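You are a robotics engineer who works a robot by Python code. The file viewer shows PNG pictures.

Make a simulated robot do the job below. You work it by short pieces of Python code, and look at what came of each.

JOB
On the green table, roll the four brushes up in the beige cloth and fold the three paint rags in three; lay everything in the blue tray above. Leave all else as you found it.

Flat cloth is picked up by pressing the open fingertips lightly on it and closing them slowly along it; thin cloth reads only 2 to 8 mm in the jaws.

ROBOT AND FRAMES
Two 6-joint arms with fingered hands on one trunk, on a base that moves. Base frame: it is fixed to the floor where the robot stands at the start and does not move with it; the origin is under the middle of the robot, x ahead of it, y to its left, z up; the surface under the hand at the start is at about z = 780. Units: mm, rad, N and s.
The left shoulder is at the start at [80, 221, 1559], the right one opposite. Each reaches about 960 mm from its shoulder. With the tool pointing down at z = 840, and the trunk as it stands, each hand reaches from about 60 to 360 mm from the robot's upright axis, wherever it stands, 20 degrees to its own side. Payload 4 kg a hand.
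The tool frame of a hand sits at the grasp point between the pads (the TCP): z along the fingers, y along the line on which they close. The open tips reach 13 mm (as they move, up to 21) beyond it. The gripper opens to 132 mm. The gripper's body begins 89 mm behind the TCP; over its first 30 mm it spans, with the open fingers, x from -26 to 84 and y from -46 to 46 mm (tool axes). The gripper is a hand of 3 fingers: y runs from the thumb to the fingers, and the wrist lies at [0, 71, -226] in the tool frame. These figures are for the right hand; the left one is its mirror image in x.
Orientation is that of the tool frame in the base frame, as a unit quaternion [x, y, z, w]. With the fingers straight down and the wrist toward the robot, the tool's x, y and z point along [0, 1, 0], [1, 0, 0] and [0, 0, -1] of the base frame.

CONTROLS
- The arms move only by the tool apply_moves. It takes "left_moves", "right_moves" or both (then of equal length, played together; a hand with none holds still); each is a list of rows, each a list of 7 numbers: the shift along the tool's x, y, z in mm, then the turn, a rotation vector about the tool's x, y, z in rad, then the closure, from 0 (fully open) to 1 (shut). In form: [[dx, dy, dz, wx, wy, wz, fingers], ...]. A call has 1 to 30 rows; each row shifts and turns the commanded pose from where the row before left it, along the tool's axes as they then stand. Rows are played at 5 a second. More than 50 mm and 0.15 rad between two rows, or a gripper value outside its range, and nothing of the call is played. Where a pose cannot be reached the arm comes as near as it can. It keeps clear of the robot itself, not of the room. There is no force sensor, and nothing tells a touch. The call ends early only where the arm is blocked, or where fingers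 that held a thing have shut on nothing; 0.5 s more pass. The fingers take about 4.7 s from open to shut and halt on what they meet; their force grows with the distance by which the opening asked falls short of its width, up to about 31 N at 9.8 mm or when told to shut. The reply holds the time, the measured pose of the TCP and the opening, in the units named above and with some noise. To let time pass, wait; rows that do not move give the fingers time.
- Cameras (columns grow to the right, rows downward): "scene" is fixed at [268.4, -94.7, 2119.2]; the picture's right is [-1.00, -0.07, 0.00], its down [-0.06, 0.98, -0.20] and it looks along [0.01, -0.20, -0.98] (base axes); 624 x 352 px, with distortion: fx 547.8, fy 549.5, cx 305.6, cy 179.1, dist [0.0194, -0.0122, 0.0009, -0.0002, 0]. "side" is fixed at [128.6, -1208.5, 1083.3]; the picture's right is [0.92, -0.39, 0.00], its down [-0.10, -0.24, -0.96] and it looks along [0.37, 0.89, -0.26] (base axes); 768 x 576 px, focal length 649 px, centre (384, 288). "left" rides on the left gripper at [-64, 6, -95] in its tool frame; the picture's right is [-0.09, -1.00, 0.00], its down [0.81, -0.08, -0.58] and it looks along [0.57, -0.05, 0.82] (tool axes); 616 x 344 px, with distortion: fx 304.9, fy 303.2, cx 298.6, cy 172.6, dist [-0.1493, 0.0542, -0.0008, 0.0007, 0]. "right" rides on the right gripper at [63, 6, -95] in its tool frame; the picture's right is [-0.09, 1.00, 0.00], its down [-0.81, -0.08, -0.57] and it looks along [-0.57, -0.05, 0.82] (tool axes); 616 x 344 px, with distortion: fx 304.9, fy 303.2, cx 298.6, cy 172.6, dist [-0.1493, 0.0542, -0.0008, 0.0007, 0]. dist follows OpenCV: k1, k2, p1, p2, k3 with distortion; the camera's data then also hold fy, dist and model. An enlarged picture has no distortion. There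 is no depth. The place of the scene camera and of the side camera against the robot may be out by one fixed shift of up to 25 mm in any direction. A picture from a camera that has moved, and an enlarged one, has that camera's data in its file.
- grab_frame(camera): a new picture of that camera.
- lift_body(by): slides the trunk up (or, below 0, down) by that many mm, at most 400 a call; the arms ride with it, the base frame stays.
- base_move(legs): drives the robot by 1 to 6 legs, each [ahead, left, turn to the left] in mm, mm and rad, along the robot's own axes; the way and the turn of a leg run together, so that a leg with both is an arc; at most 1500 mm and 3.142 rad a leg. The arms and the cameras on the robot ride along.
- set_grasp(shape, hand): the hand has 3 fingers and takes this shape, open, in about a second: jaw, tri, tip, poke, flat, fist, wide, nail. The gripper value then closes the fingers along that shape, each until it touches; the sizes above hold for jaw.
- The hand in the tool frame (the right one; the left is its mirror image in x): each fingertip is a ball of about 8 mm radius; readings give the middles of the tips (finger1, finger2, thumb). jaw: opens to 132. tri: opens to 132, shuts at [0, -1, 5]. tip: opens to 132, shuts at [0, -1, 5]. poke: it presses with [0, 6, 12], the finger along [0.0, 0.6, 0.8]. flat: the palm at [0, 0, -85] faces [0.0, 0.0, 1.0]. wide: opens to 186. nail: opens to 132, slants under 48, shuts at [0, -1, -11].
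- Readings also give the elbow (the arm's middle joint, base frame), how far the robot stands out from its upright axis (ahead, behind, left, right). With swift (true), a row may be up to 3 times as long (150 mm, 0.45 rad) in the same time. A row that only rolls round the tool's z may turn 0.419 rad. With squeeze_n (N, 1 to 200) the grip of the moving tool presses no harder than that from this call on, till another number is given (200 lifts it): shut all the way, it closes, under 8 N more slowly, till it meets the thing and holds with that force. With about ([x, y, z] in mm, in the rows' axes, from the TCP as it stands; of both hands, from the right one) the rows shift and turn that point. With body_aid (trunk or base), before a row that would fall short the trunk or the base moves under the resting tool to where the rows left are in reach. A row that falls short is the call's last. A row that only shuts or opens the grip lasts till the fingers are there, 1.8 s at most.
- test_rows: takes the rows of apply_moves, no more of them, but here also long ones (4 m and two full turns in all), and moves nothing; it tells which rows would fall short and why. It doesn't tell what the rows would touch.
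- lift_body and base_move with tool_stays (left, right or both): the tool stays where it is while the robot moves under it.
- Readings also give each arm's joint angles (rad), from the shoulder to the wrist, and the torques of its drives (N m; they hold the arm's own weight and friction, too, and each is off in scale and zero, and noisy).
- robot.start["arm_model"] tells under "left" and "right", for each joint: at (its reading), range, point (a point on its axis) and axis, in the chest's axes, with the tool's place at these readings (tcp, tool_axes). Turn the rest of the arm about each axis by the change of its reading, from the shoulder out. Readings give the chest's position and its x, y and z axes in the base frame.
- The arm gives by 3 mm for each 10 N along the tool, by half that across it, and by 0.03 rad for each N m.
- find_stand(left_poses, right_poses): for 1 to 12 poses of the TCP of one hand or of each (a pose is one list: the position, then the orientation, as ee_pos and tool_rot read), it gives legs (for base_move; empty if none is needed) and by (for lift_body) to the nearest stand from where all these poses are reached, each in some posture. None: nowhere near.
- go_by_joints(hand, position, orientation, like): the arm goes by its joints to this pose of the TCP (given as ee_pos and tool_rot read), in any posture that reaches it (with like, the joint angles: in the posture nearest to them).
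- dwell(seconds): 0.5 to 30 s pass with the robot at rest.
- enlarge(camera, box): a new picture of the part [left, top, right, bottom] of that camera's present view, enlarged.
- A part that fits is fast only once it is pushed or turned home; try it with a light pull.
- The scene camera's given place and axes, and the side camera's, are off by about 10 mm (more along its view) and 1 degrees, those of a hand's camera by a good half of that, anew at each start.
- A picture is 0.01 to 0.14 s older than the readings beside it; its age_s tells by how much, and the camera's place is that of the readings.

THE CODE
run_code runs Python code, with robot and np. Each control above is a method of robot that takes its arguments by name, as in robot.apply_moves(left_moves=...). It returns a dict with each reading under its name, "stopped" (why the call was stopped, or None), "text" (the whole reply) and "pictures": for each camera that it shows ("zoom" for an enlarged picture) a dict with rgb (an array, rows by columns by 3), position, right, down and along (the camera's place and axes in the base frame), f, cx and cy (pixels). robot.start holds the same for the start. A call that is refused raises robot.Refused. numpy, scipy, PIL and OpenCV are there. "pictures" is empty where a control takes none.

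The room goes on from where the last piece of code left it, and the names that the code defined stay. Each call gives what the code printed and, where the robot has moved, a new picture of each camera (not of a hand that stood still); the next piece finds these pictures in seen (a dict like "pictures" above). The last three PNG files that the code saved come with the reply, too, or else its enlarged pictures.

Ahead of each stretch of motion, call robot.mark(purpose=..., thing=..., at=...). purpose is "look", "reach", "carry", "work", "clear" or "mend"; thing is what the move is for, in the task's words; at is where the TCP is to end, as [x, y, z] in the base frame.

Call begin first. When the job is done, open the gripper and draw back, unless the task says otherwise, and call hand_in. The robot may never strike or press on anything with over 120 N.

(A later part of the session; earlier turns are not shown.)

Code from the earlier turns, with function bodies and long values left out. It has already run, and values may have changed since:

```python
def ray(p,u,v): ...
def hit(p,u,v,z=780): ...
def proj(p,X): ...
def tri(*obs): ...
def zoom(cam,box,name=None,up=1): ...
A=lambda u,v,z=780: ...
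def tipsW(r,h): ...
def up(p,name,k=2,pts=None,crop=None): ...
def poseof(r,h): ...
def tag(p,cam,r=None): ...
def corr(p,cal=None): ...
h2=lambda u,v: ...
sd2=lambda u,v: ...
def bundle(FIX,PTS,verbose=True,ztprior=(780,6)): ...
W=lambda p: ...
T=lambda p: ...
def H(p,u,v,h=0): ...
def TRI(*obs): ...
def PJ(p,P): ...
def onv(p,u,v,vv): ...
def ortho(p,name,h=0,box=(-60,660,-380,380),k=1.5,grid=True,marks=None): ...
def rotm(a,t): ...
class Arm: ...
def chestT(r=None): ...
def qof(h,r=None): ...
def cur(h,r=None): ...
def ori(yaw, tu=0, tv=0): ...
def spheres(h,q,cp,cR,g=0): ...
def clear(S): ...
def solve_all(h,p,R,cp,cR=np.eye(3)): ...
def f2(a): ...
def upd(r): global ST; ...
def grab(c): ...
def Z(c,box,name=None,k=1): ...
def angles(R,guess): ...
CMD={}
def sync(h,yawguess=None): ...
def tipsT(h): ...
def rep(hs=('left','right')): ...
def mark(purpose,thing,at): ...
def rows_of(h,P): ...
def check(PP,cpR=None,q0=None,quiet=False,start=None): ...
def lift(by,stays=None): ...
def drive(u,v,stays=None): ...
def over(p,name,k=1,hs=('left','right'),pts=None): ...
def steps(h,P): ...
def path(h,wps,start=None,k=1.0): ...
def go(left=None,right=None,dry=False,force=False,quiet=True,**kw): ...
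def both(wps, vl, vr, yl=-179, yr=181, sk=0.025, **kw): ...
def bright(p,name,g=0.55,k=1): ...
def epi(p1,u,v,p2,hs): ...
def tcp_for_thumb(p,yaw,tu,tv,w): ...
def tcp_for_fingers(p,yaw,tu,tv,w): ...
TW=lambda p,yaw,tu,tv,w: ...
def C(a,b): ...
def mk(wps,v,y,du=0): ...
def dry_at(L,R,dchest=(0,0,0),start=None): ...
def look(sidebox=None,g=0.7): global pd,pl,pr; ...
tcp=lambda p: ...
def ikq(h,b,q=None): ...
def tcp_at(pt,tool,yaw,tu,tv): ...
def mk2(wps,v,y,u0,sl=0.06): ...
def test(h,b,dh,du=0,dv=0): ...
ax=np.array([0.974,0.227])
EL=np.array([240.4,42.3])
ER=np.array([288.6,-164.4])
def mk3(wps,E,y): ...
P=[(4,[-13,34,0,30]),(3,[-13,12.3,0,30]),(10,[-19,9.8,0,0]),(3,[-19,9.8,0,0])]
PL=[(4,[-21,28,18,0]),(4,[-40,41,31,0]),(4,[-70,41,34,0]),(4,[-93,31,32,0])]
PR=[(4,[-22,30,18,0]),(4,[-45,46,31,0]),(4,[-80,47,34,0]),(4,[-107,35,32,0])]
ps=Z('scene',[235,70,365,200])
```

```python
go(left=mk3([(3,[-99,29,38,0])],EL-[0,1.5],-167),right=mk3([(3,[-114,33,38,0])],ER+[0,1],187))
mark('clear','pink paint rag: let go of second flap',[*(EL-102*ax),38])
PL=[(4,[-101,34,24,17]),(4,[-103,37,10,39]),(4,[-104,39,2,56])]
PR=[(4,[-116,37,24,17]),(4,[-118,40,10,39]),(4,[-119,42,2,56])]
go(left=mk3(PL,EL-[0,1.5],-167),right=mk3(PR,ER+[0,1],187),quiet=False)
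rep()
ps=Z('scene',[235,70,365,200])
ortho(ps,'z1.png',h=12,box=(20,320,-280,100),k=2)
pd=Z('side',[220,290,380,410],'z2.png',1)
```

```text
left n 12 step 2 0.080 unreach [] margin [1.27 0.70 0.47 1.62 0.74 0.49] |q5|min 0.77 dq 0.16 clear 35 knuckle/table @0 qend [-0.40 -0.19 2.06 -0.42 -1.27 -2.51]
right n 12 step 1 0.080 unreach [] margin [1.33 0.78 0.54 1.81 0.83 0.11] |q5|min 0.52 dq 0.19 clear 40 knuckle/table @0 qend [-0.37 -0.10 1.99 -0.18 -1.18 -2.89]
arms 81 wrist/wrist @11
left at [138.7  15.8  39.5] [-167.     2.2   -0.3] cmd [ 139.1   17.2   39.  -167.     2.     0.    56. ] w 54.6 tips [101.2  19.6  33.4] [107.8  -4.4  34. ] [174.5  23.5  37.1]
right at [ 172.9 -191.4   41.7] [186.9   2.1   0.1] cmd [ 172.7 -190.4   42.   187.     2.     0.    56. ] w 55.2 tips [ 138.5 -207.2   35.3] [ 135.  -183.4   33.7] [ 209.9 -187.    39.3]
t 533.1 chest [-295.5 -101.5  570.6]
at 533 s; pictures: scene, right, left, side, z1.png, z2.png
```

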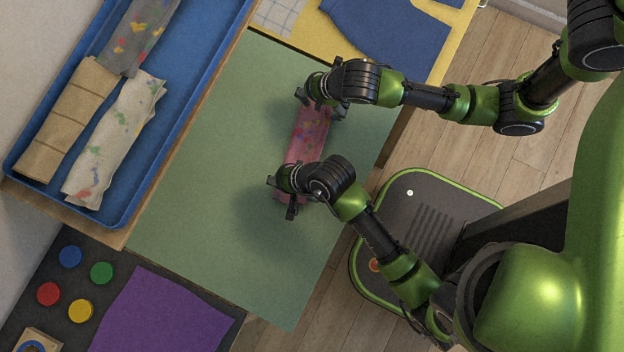

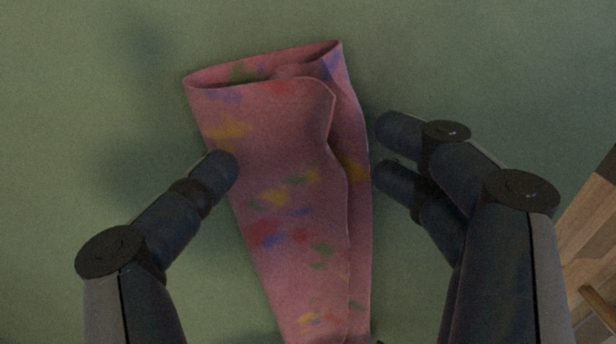

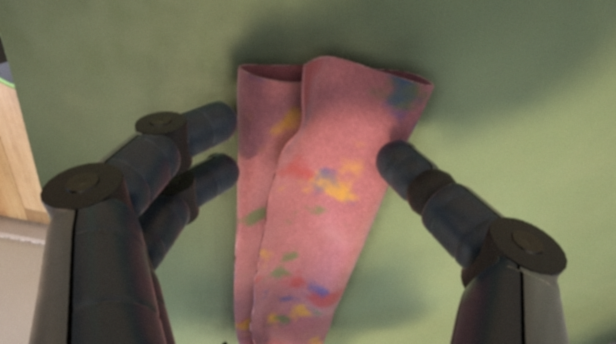

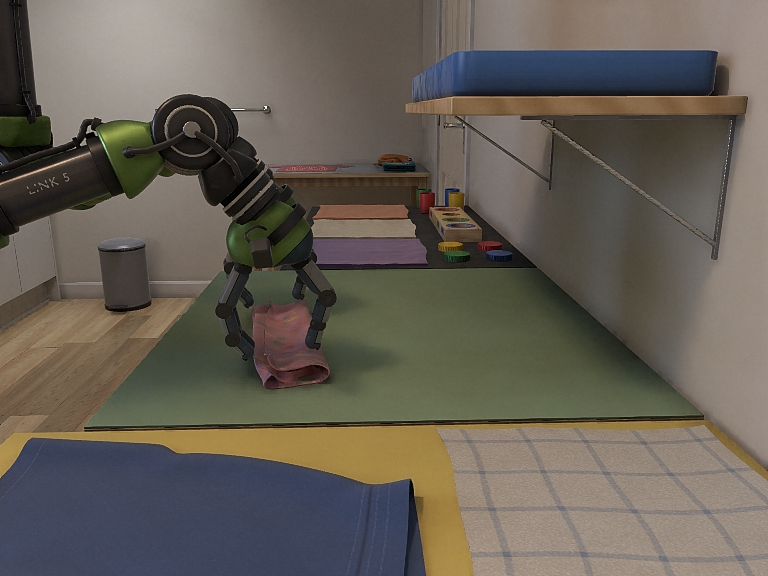

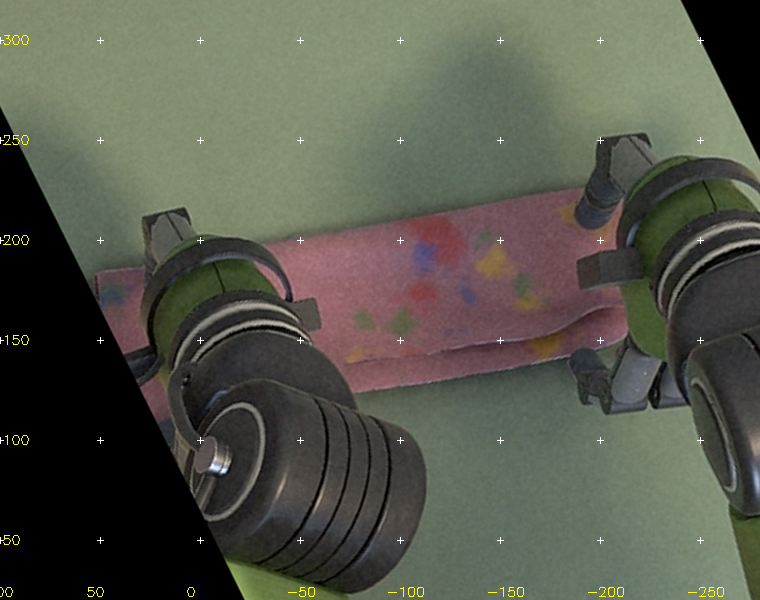

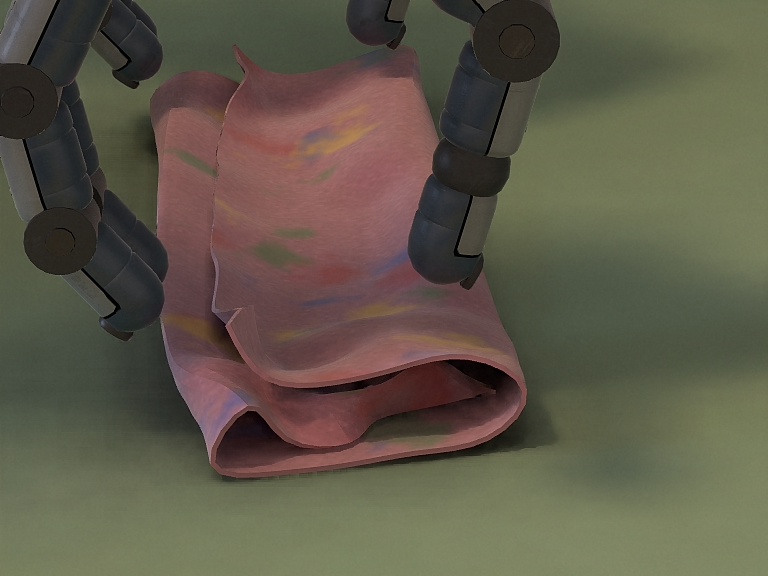

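```python
pl=grab('left');pr=grab('right')
print('L near',[H(pl,x,y,10) for x,y in[(238,66),(236,140),(236,200),(234,260)]])
print('L flap',[H(pl,x,y,13) for x,y in[(300,125),(283,152),(270,200),(257,262)]])
print('R near',[H(pr,x,y,10) for x,y in[(342,42),(363,115),(371,170),(372,250)]])
print('R flap',[H(pr,x,y,20) for x,y in[(327,140),(345,178),(349,230)]])
print('far',H(pl,434,83,10),H(pr,183,79,12))
```

```text
L near [array([103.1,  34. ,  10. ]), array([109.5,  -1. ,  10. ]), array([116.7, -38.5,  10. ]), array([125.1, -91.2,  10. ])]
L flap [array([135.5,  16.6,  13. ]), array([132.2,   0.6,  13. ]), array([134. , -30.6,  13. ]), array([139.4, -85.1,  13. ])]
R near [array([ 159.5, -235.4,   10. ]), array([ 146.6, -202.4,   10. ]), array([ 138., -171.,   10.]), array([ 126.9, -107.2,   10. ])]
R flap [array([ 163.4, -193.7,   20. ]), array([ 152.9, -172.4,   20. ]), array([ 146.5, -135.6,   20. ])]
far [186.2  52.8  10. ] [ 229.4 -218.6   12. ]
at 533 s; pictures: none, as the robot has not moved
```

```python
NL=np.array([114.,-25]);NR=np.array([139.5,-177]);ax=np.array([0.985,0.172])
mark('reach','folded pink rag',[*(NL+12*ax),13])
PL=[(2,[*(NL+20*ax+[0,22]),52,-168,3,0,50]),(3,[*(NL+12*ax),42,-170,4,0,32])]+mk3([(3,[12.5,13.5,4,31]),(11,[12.5,11.5,4,0]),(2,[12.5,11.5,4,0])],NL,-170)
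PR=[(2,[*(NR+24*ax+[0,-10]),54,187,3,0,50]),(3,[*(NR+12*ax),44,187,4,0,32])]+mk3([(3,[11.5,13.5,4,30]),(11,[11.5,11.5,4,0]),(2,[11.5,11.5,4,0])],NR,187)
go(left=PL,right=PR,quiet=False,squeeze_n=200)
rep()
look([210,290,370,410],0.7)
```

```text
left n 21 step 13 0.016 unreach [] margin [1.33 0.95 0.47 2.36 0.70 0.50] |q5|min 1.20 dq 0.04 clear 47 knuckle/table @16 qend [-0.54 -0.21 1.99 -0.50 -1.20 -2.38]
right n 21 step 13 0.010 unreach [] margin [1.42 0.98 0.52 2.60 0.81 0.13] |q5|min 1.07 dq 0.04 clear 47 knuckle/table @16 qend [-0.45 -0.17 1.96 -0.26 -1.07 -2.78]
arms 31 wrist/wrist @4
left at [126.5 -24.2  13. ] [-170.1    3.9    0. ] cmd [ 126.3  -22.9   11.5 -170.     4.     0.     0. ] w 9.4 tips [116.3 -13.6  10. ] [122.  -37.3   8.6] [130.  -24.   15.3]
right at [ 151.5 -175.4   12.9] [186.9   4.3  -0. ] cmd [ 150.8 -175.    11.5  187.     4.     0.     0. ] w 8.4 tips [ 145.5 -187.7    9.7] [ 142.5 -164.5    9.2] [ 158.6 -174.    12.4]
t 538.5 chest [-296.4 -101.5  570.6]
at 539 s; pictures: scene, right, left, side, z1.png, z2.png, z3.png
```

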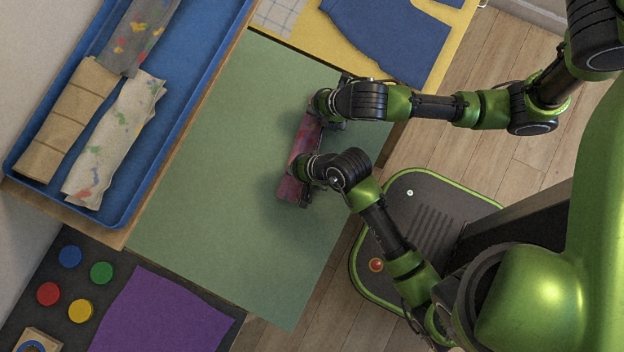

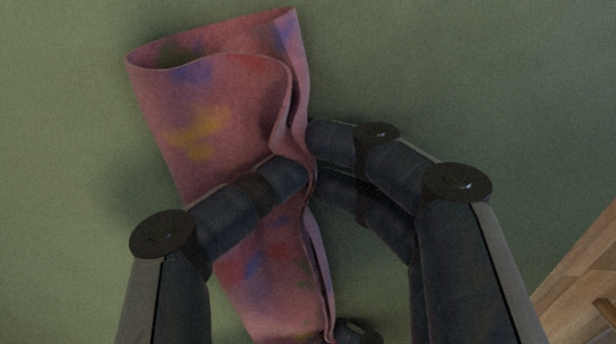

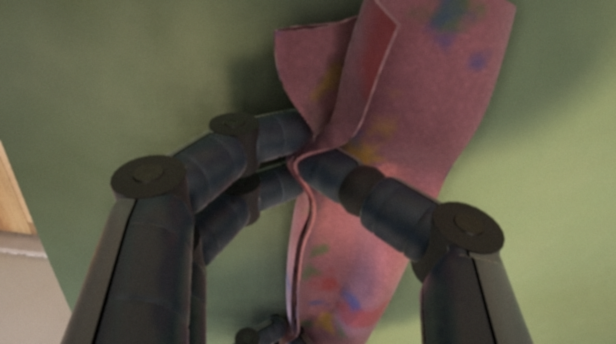

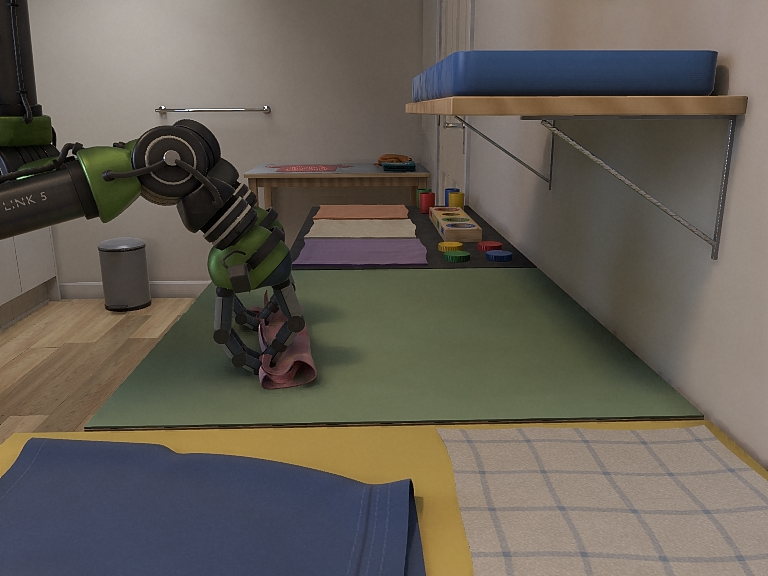

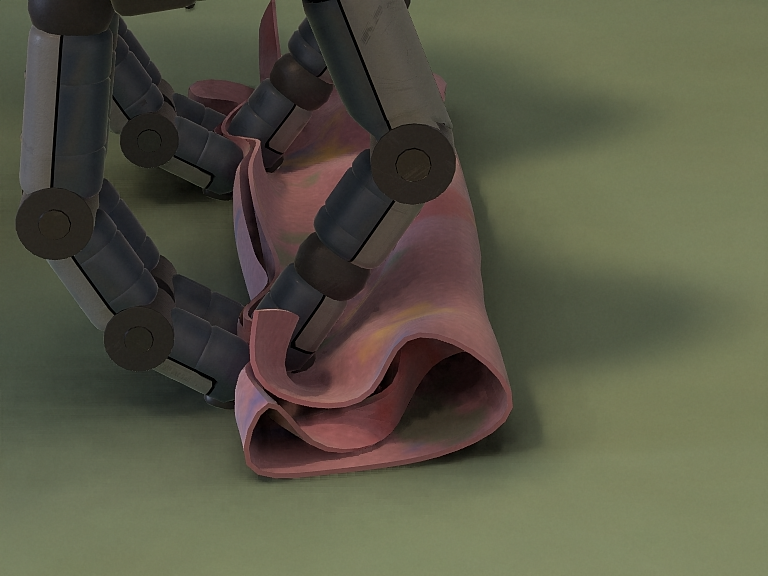

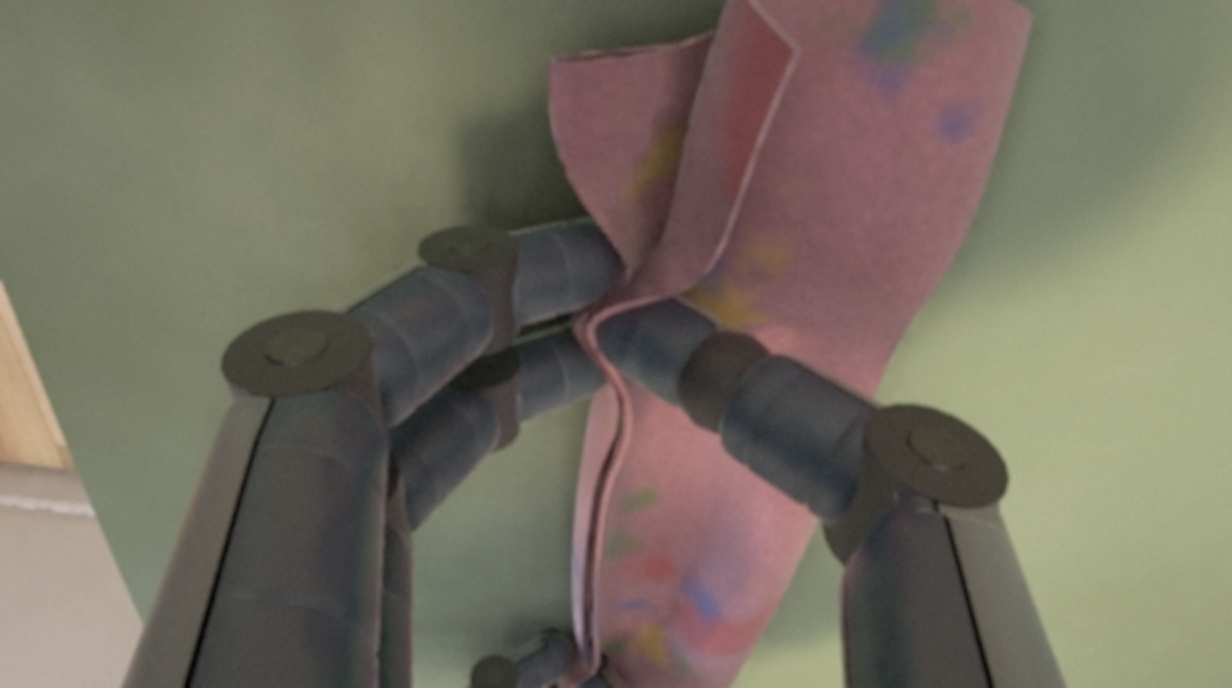

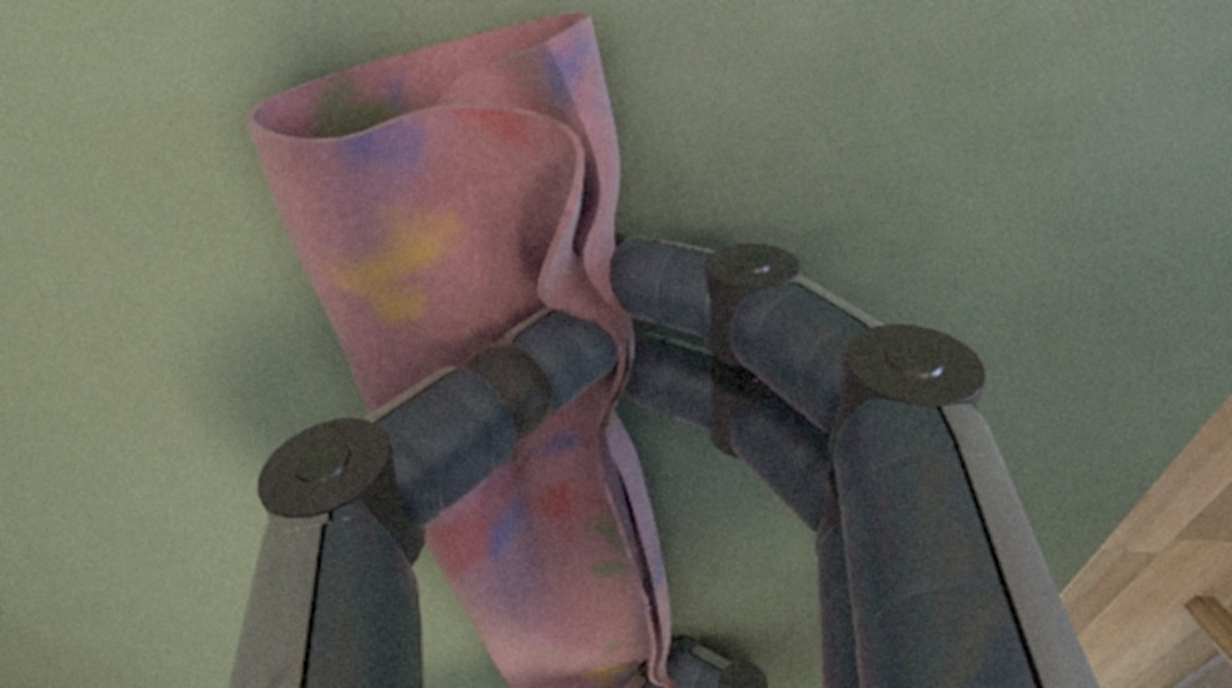

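```python
mark('carry','folded pink rag',[405,-124,327])
go(left=[(3,[134,-23,45,-171,7,0,0]),(5,[165,-26,92,-178,12,0,0])],right=[(3,[157,-175,45,186,7,0,0]),(5,[167,-180,92,179,12,0,0])],quiet=False)
rep()
look([200,260,380,410],0.7)
```

```text
left n 8 step 15 0.040 unreach [] margin [1.33 0.95 0.42 2.35 0.78 0.40] |q5|min 1.19 dq 0.05 clear 53 knuckle/table @0 qend [-0.51 -0.16 2.14 -0.45 -1.19 -2.61]
right n 8 step 14 0.040 unreach [] margin [1.38 0.98 0.42 2.44 0.83 0.23] |q5|min 1.07 dq 0.04 clear 53 knuckle/table @0 qend [-0.49 -0.16 2.15 -0.42 -1.18 -2.64]
arms 29 wrist/wrist @5
left at [164.8 -27.1  92.4] [-177.8   11.9   -0.1] cmd [ 165.  -26.   92. -178.   12.    0.    0.] w 7.6 tips [157.9 -14.8  88.2] [159.2 -39.5  87.1] [169.3 -27.3  93.3]
right at [ 167.6 -180.7   91.2] [179.2  12.1   0.4] cmd [ 167. -180.   92.  179.   12.    0.    0.] w 8.0 tips [ 160.6 -192.1   86.8] [ 160.8 -168.7   86.7] [ 173.3 -181.1   91.3]
t 540.7 chest [-295.5 -101.6  570.6]
at 541 s; pictures: scene, right, left, side, z1.png, z2.png, z3.png
```

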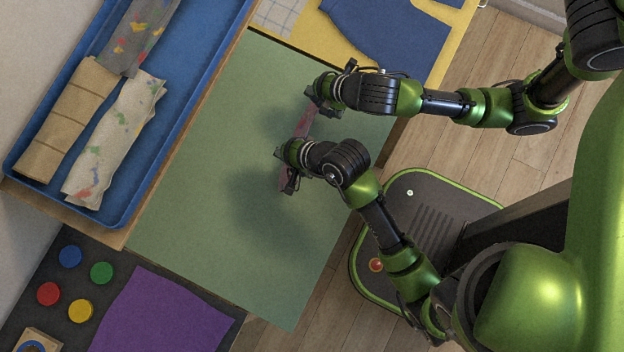

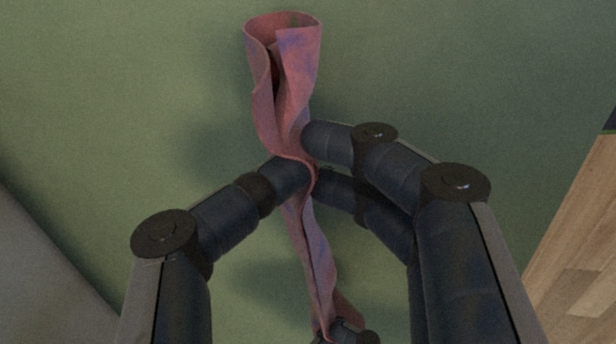

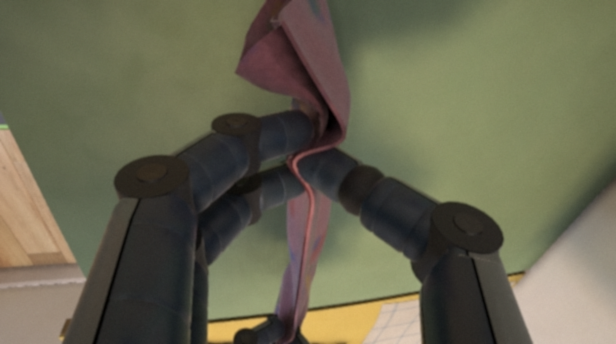

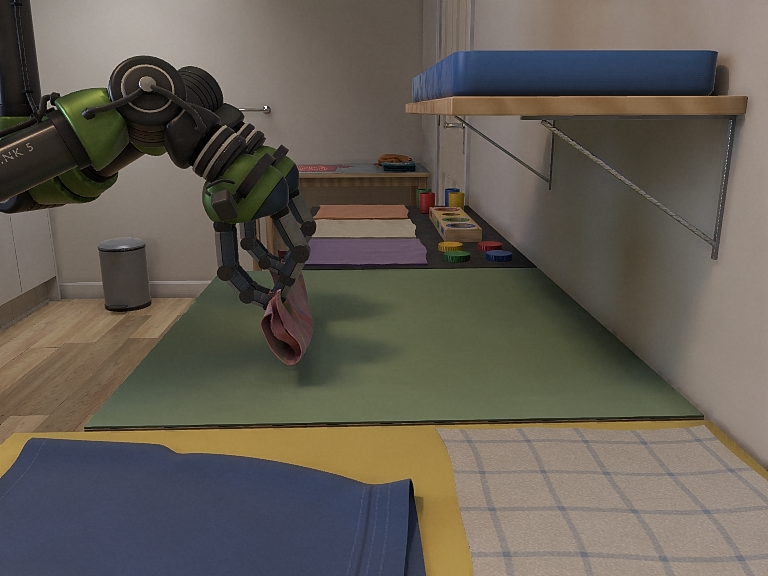

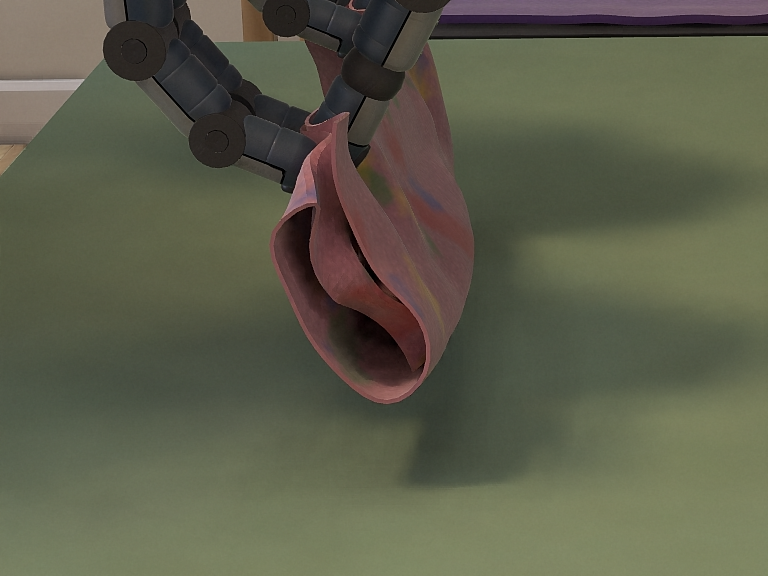

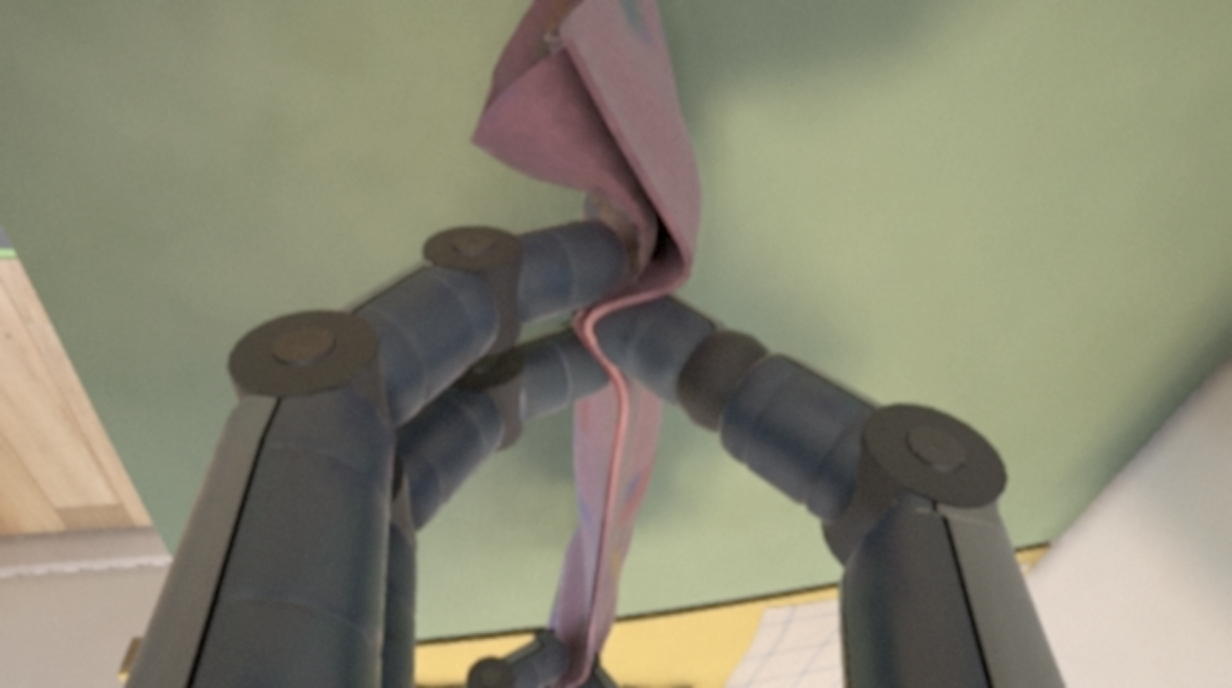

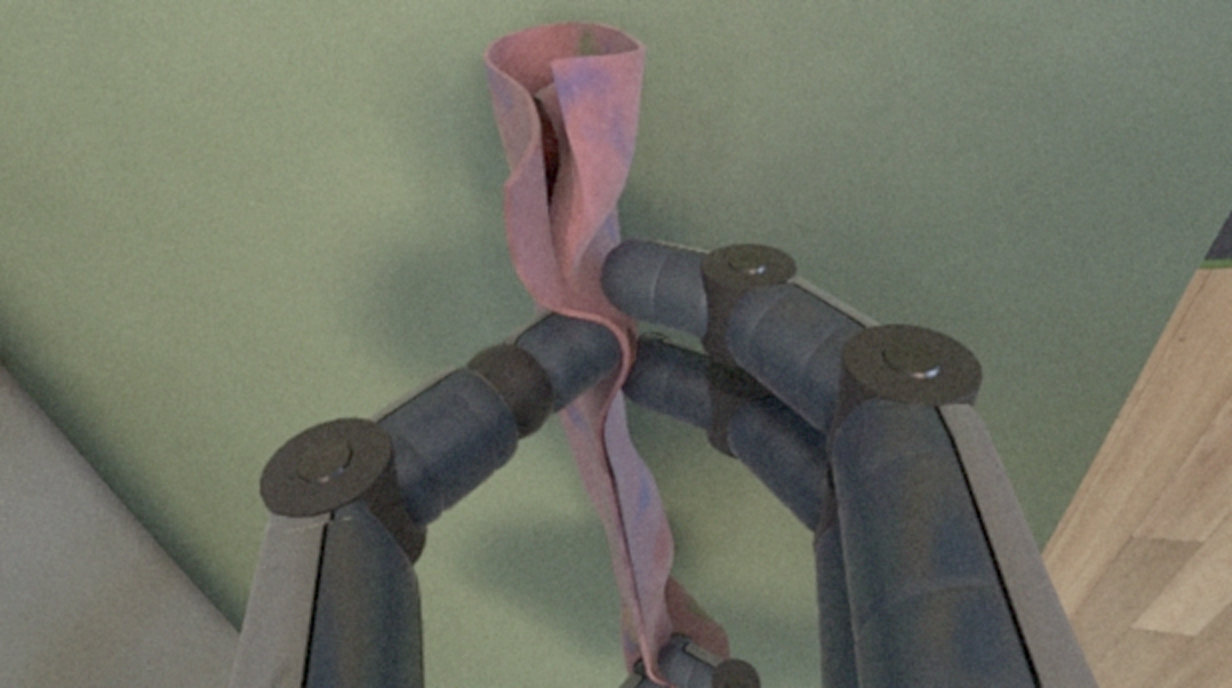

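```python
lift(150)
for h in CMD: CMD[h][6]=0
wp=[(5,[245,400,14,0]),(3,[340,434,17,0]),(3,[440,424,21,0])]
go(left=mk(wp,-46,-177),right=mk(wp,-200,179),quiet=False)
rep()
look([420,0,680,130],0.7)
```

```text
left n 11 step 47 0.029 unreach [] margin [1.36 1.02 0.35 2.42 0.45 0.16] |q5|min 1.20 dq 0.14 clear 107 knuckle/trayF @10 qend [-0.32 0.60 1.62 -0.34 -1.20 -2.81]
right n 11 step 47 0.029 unreach [] margin [1.40 1.01 0.30 2.47 0.47 0.06] |q5|min 1.20 dq 0.14 clear 107 knuckle/trayF @10 qend [-0.24 0.57 1.67 -0.23 -1.20 -2.93]
arms 24 wrist/wrist @7
left at [439.6 -47.4 426.8] [-177.4   20.9   -0.1] cmd [ 440.  -46.  424. -177.   21.    0.    0.] w 7.6 tips [433.4 -35.2 421.5] [435.1 -59.8 420.7] [444.  -47.6 428.4]
right at [ 439.3 -201.2  426.6] [178.4  21.   -0.4] cmd [ 440. -200.  424.  179.   21.    0.    0.] w 7.8 tips [ 433.  -212.5  421.2] [ 433.4 -189.1  421. ] [ 444.9 -201.6  427.6]
t 546.0 chest [-292.6 -101.8  720.7]
at 546 s; pictures: scene, right, left, side, z1.png, z2.png, z3.png
```

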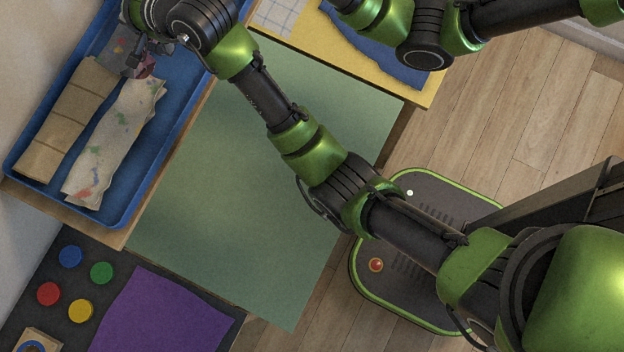

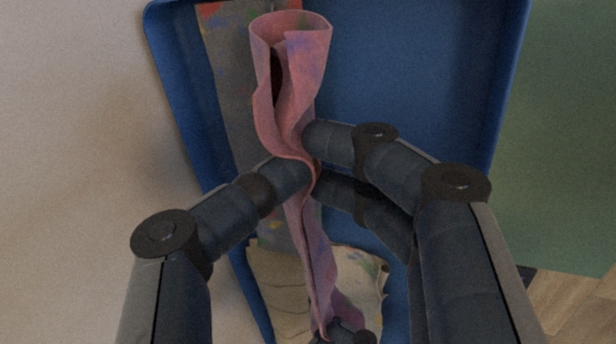

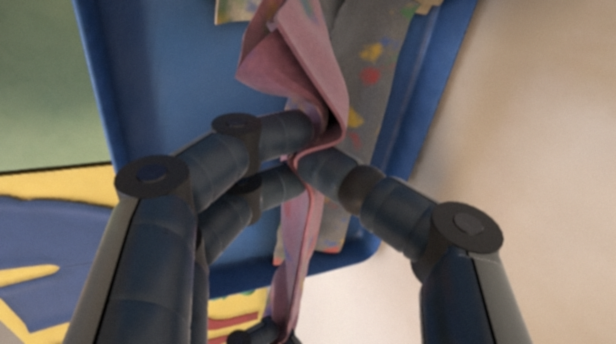

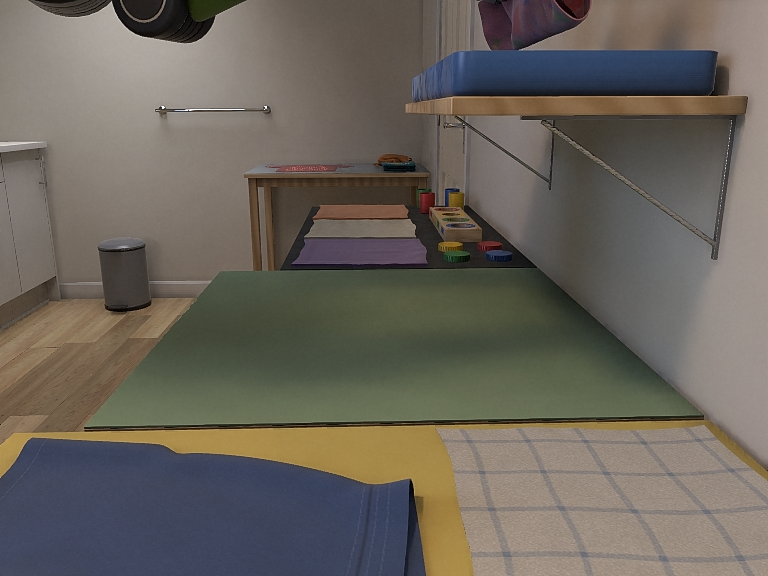

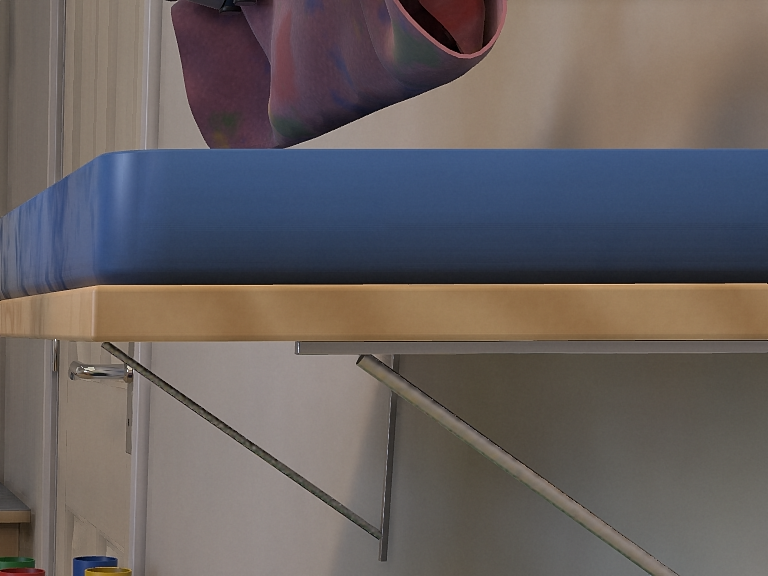

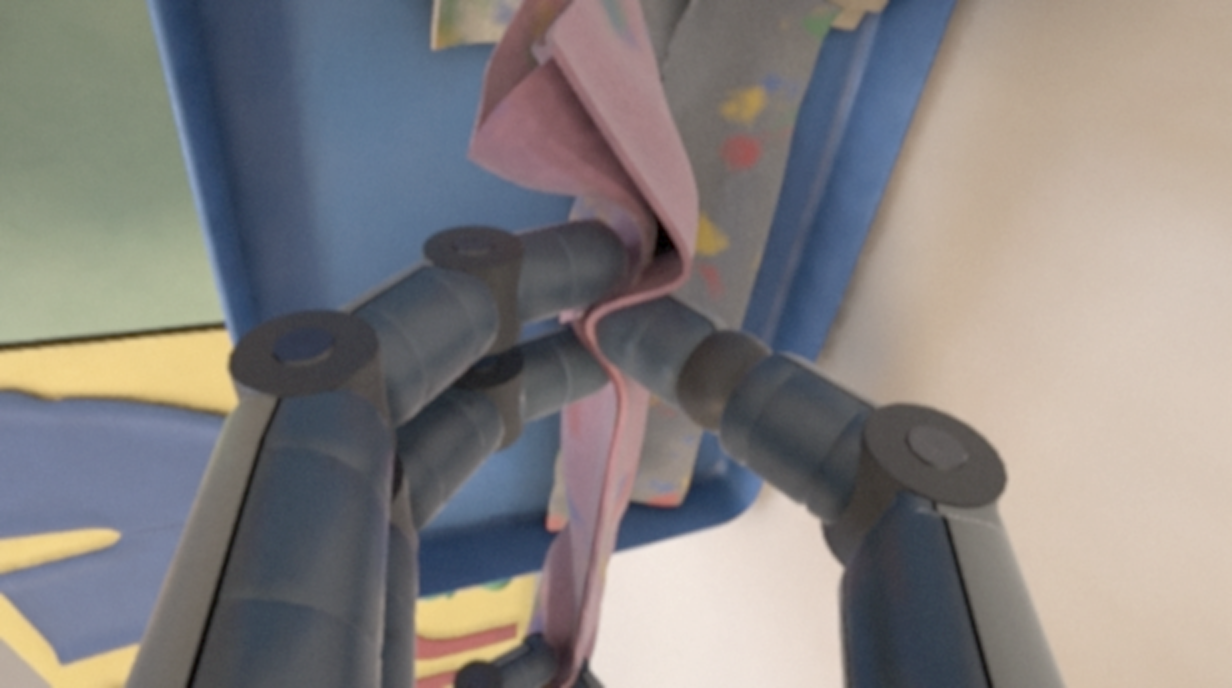

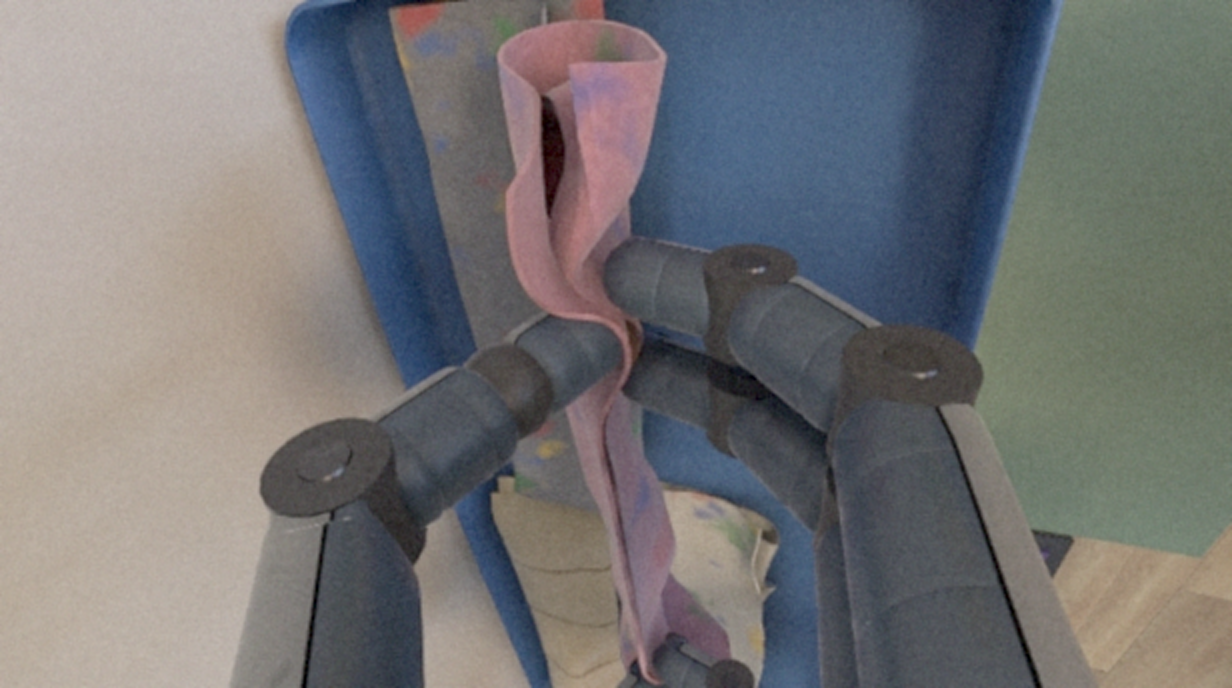

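```python
print(TRI((pr,290,10),(pd,465,57)),onv(pd,245,148,0))
for h in CMD: sync(h);CMD[h][6]=0
Ls=[(3,[453,-46,384,-177,22,0,0]),(2,[451,-46,362,-177,22,0,0]),(3,[436,-47,342,-177,19,0,0]),(3,[416,-48,327,-177,14,0,0])]
Rs=[(3,[451,-200,384,179,22,0,0]),(2,[449,-200,362,179,22,0,0]),(3,[435,-201,342,179,19,0,0]),(3,[416,-202,327,179,14,0,0])]
go(left=Ls,right=Rs,quiet=False)
rep()
look(None,0.6)
ps=Z('scene',[60,0,220,120],'z1.png',1)
```

```text
(array([ 463.4, -255.3,  368.2]), array([1.2, 1.2])) [451.2   0.  363.8]
left n 11 step 19 0.037 unreach [] margin [1.54 1.57 0.95 2.50 0.82 0.19] |q5|min 1.03 dq 0.06 clear 14 knuckle/trayF @10 qend [-0.32 0.50 1.53 -0.33 -1.14 -2.77]
right n 11 step 19 0.037 unreach [] margin [1.63 1.60 0.90 2.61 0.82 0.08] |q5|min 1.03 dq 0.06 clear 14 knuckle/trayF @10 qend [-0.23 0.47 1.59 -0.22 -1.14 -2.90]
arms 24 wrist/wrist @0
left at [416.7 -48.6 325.6] [-177.    14.2    0. ] cmd [ 416.  -48.  327. -177.   14.    0.    0.] w 7.6 tips [409.9 -36.4 321.1] [411.6 -61.  320.1] [421.2 -48.7 326.6]
right at [ 416.3 -202.2  325.9] [179.1  14.2  -0.1] cmd [ 416. -202.  327.  179.   14.    0.    0.] w 7.6 tips [ 409.5 -213.6  321.3] [ 409.7 -190.2  321.1] [ 422.  -202.6  326.2]
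t 549.1 chest [-292.7 -101.9  720.7]
at 549 s; pictures: scene, right, left, side, z2.png, z3.png, z1.png
```

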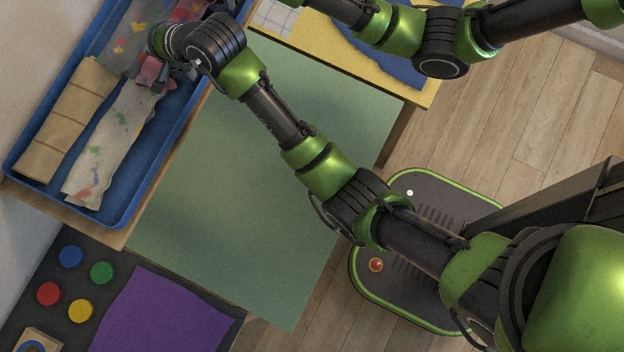

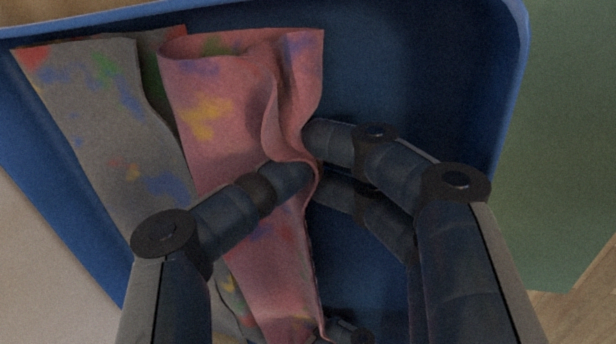

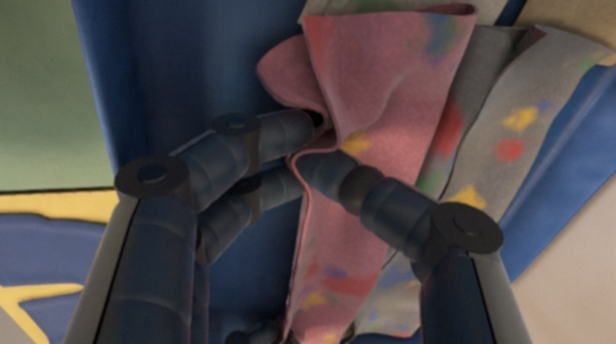

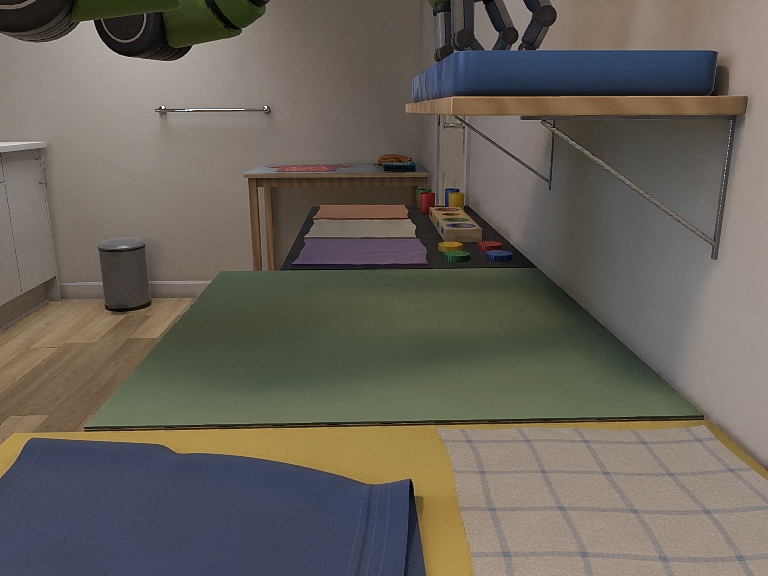

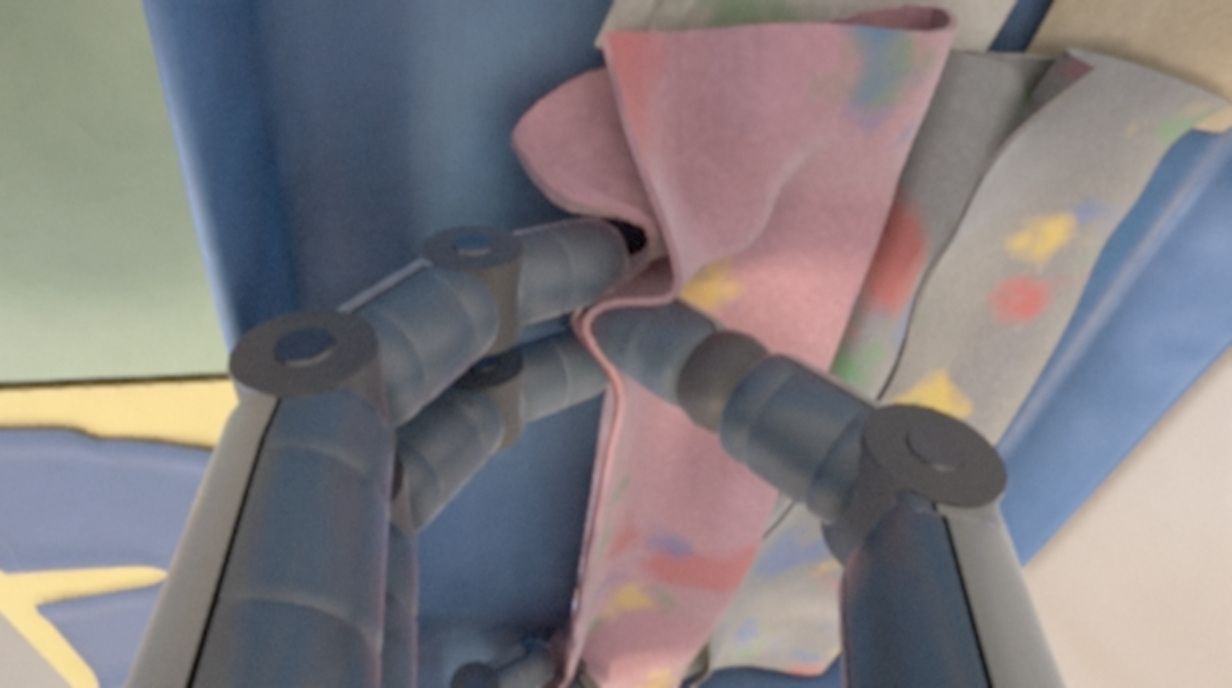

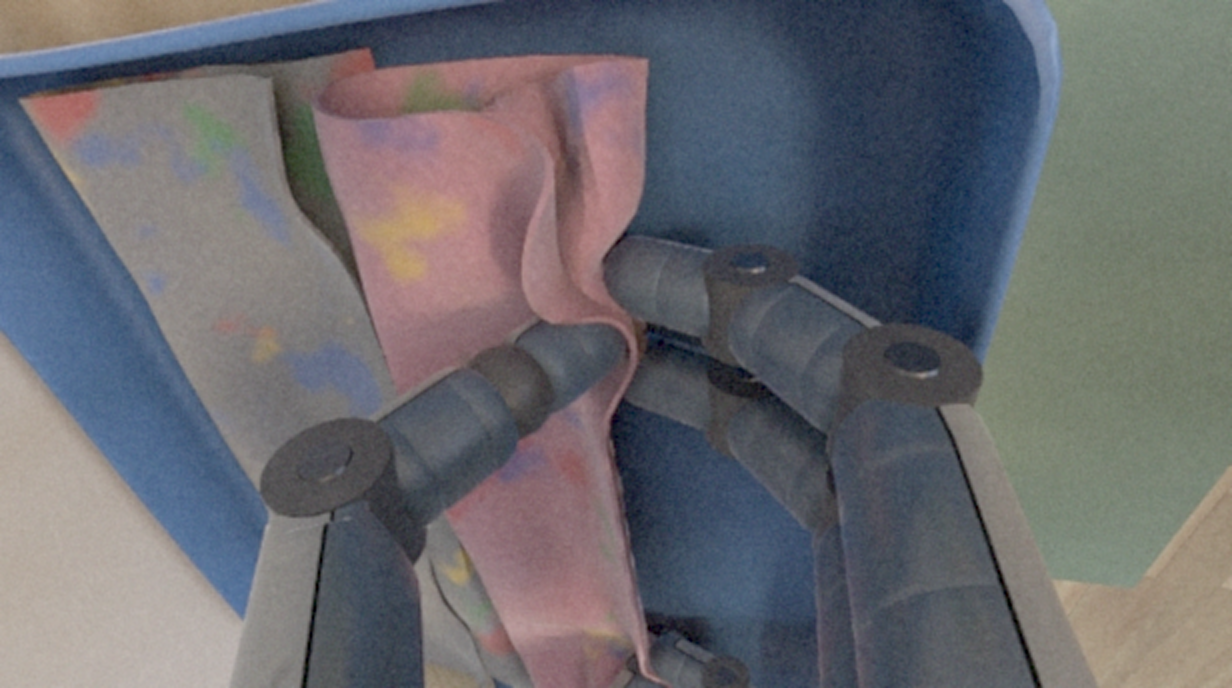

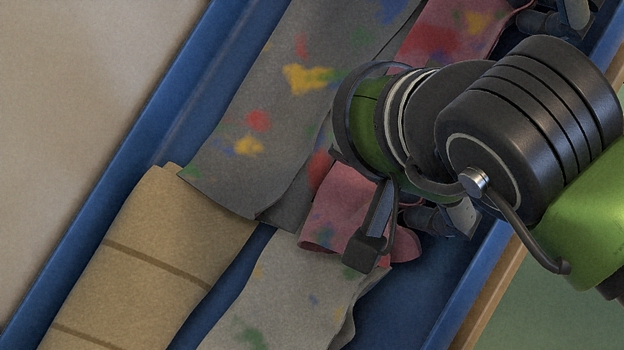

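```python
mark('clear','folded pink rag',[400,-125,402])
w2=[(2,[411,327,6,0]),(3,[408,329,-1,16]),(3,[404,332,-7,28]),(2,[400,340,-11,38]),(2,[394,355,-12,48]),(3,[398,402,-3,58])]
go(left=mk(w2,-48,-173),right=mk(w2,-202,178),quiet=False)
rep()
look(None,0.65)
ps=Z('scene',[60,0,220,120],'z1.png',1)
```

```text
left n 15 step 21 0.090 unreach [] margin [1.54 1.39 1.07 2.54 0.43 0.21] |q5|min 1.21 dq 0.09 clear 17 knuckle/trayF @0 qend [-0.31 0.74 1.44 -0.26 -1.58 -2.80]
right n 15 step 21 0.083 unreach [] margin [1.64 1.43 1.01 2.65 0.42 0.06] |q5|min 1.19 dq 0.09 clear 17 knuckle/trayF @0 qend [-0.22 0.70 1.50 -0.15 -1.57 -2.94]
arms 18 wrist/wrist @14
left at [398.1 -47.6 400.7] [-172.8   -2.8   -0.2] cmd [ 398.  -48.  402. -173.   -3.    0.   58.] w 57.2 tips [359.8 -40.2 397.3] [362.4 -63.9 396.3] [435.8 -43.2 395.4]
right at [ 397.8 -202.2  401.2] [178.1  -3.1  -0. ] cmd [ 398. -202.  402.  178.   -3.    0.   58.] w 57.2 tips [ 360.2 -212.4  397. ] [ 361.2 -188.4  398.4] [ 435.  -203.5  394.9]
t 553.1 chest [-292.1 -101.9  720.7]
at 553 s; pictures: scene, right, left, side, z2.png, z3.png, z1.png
```

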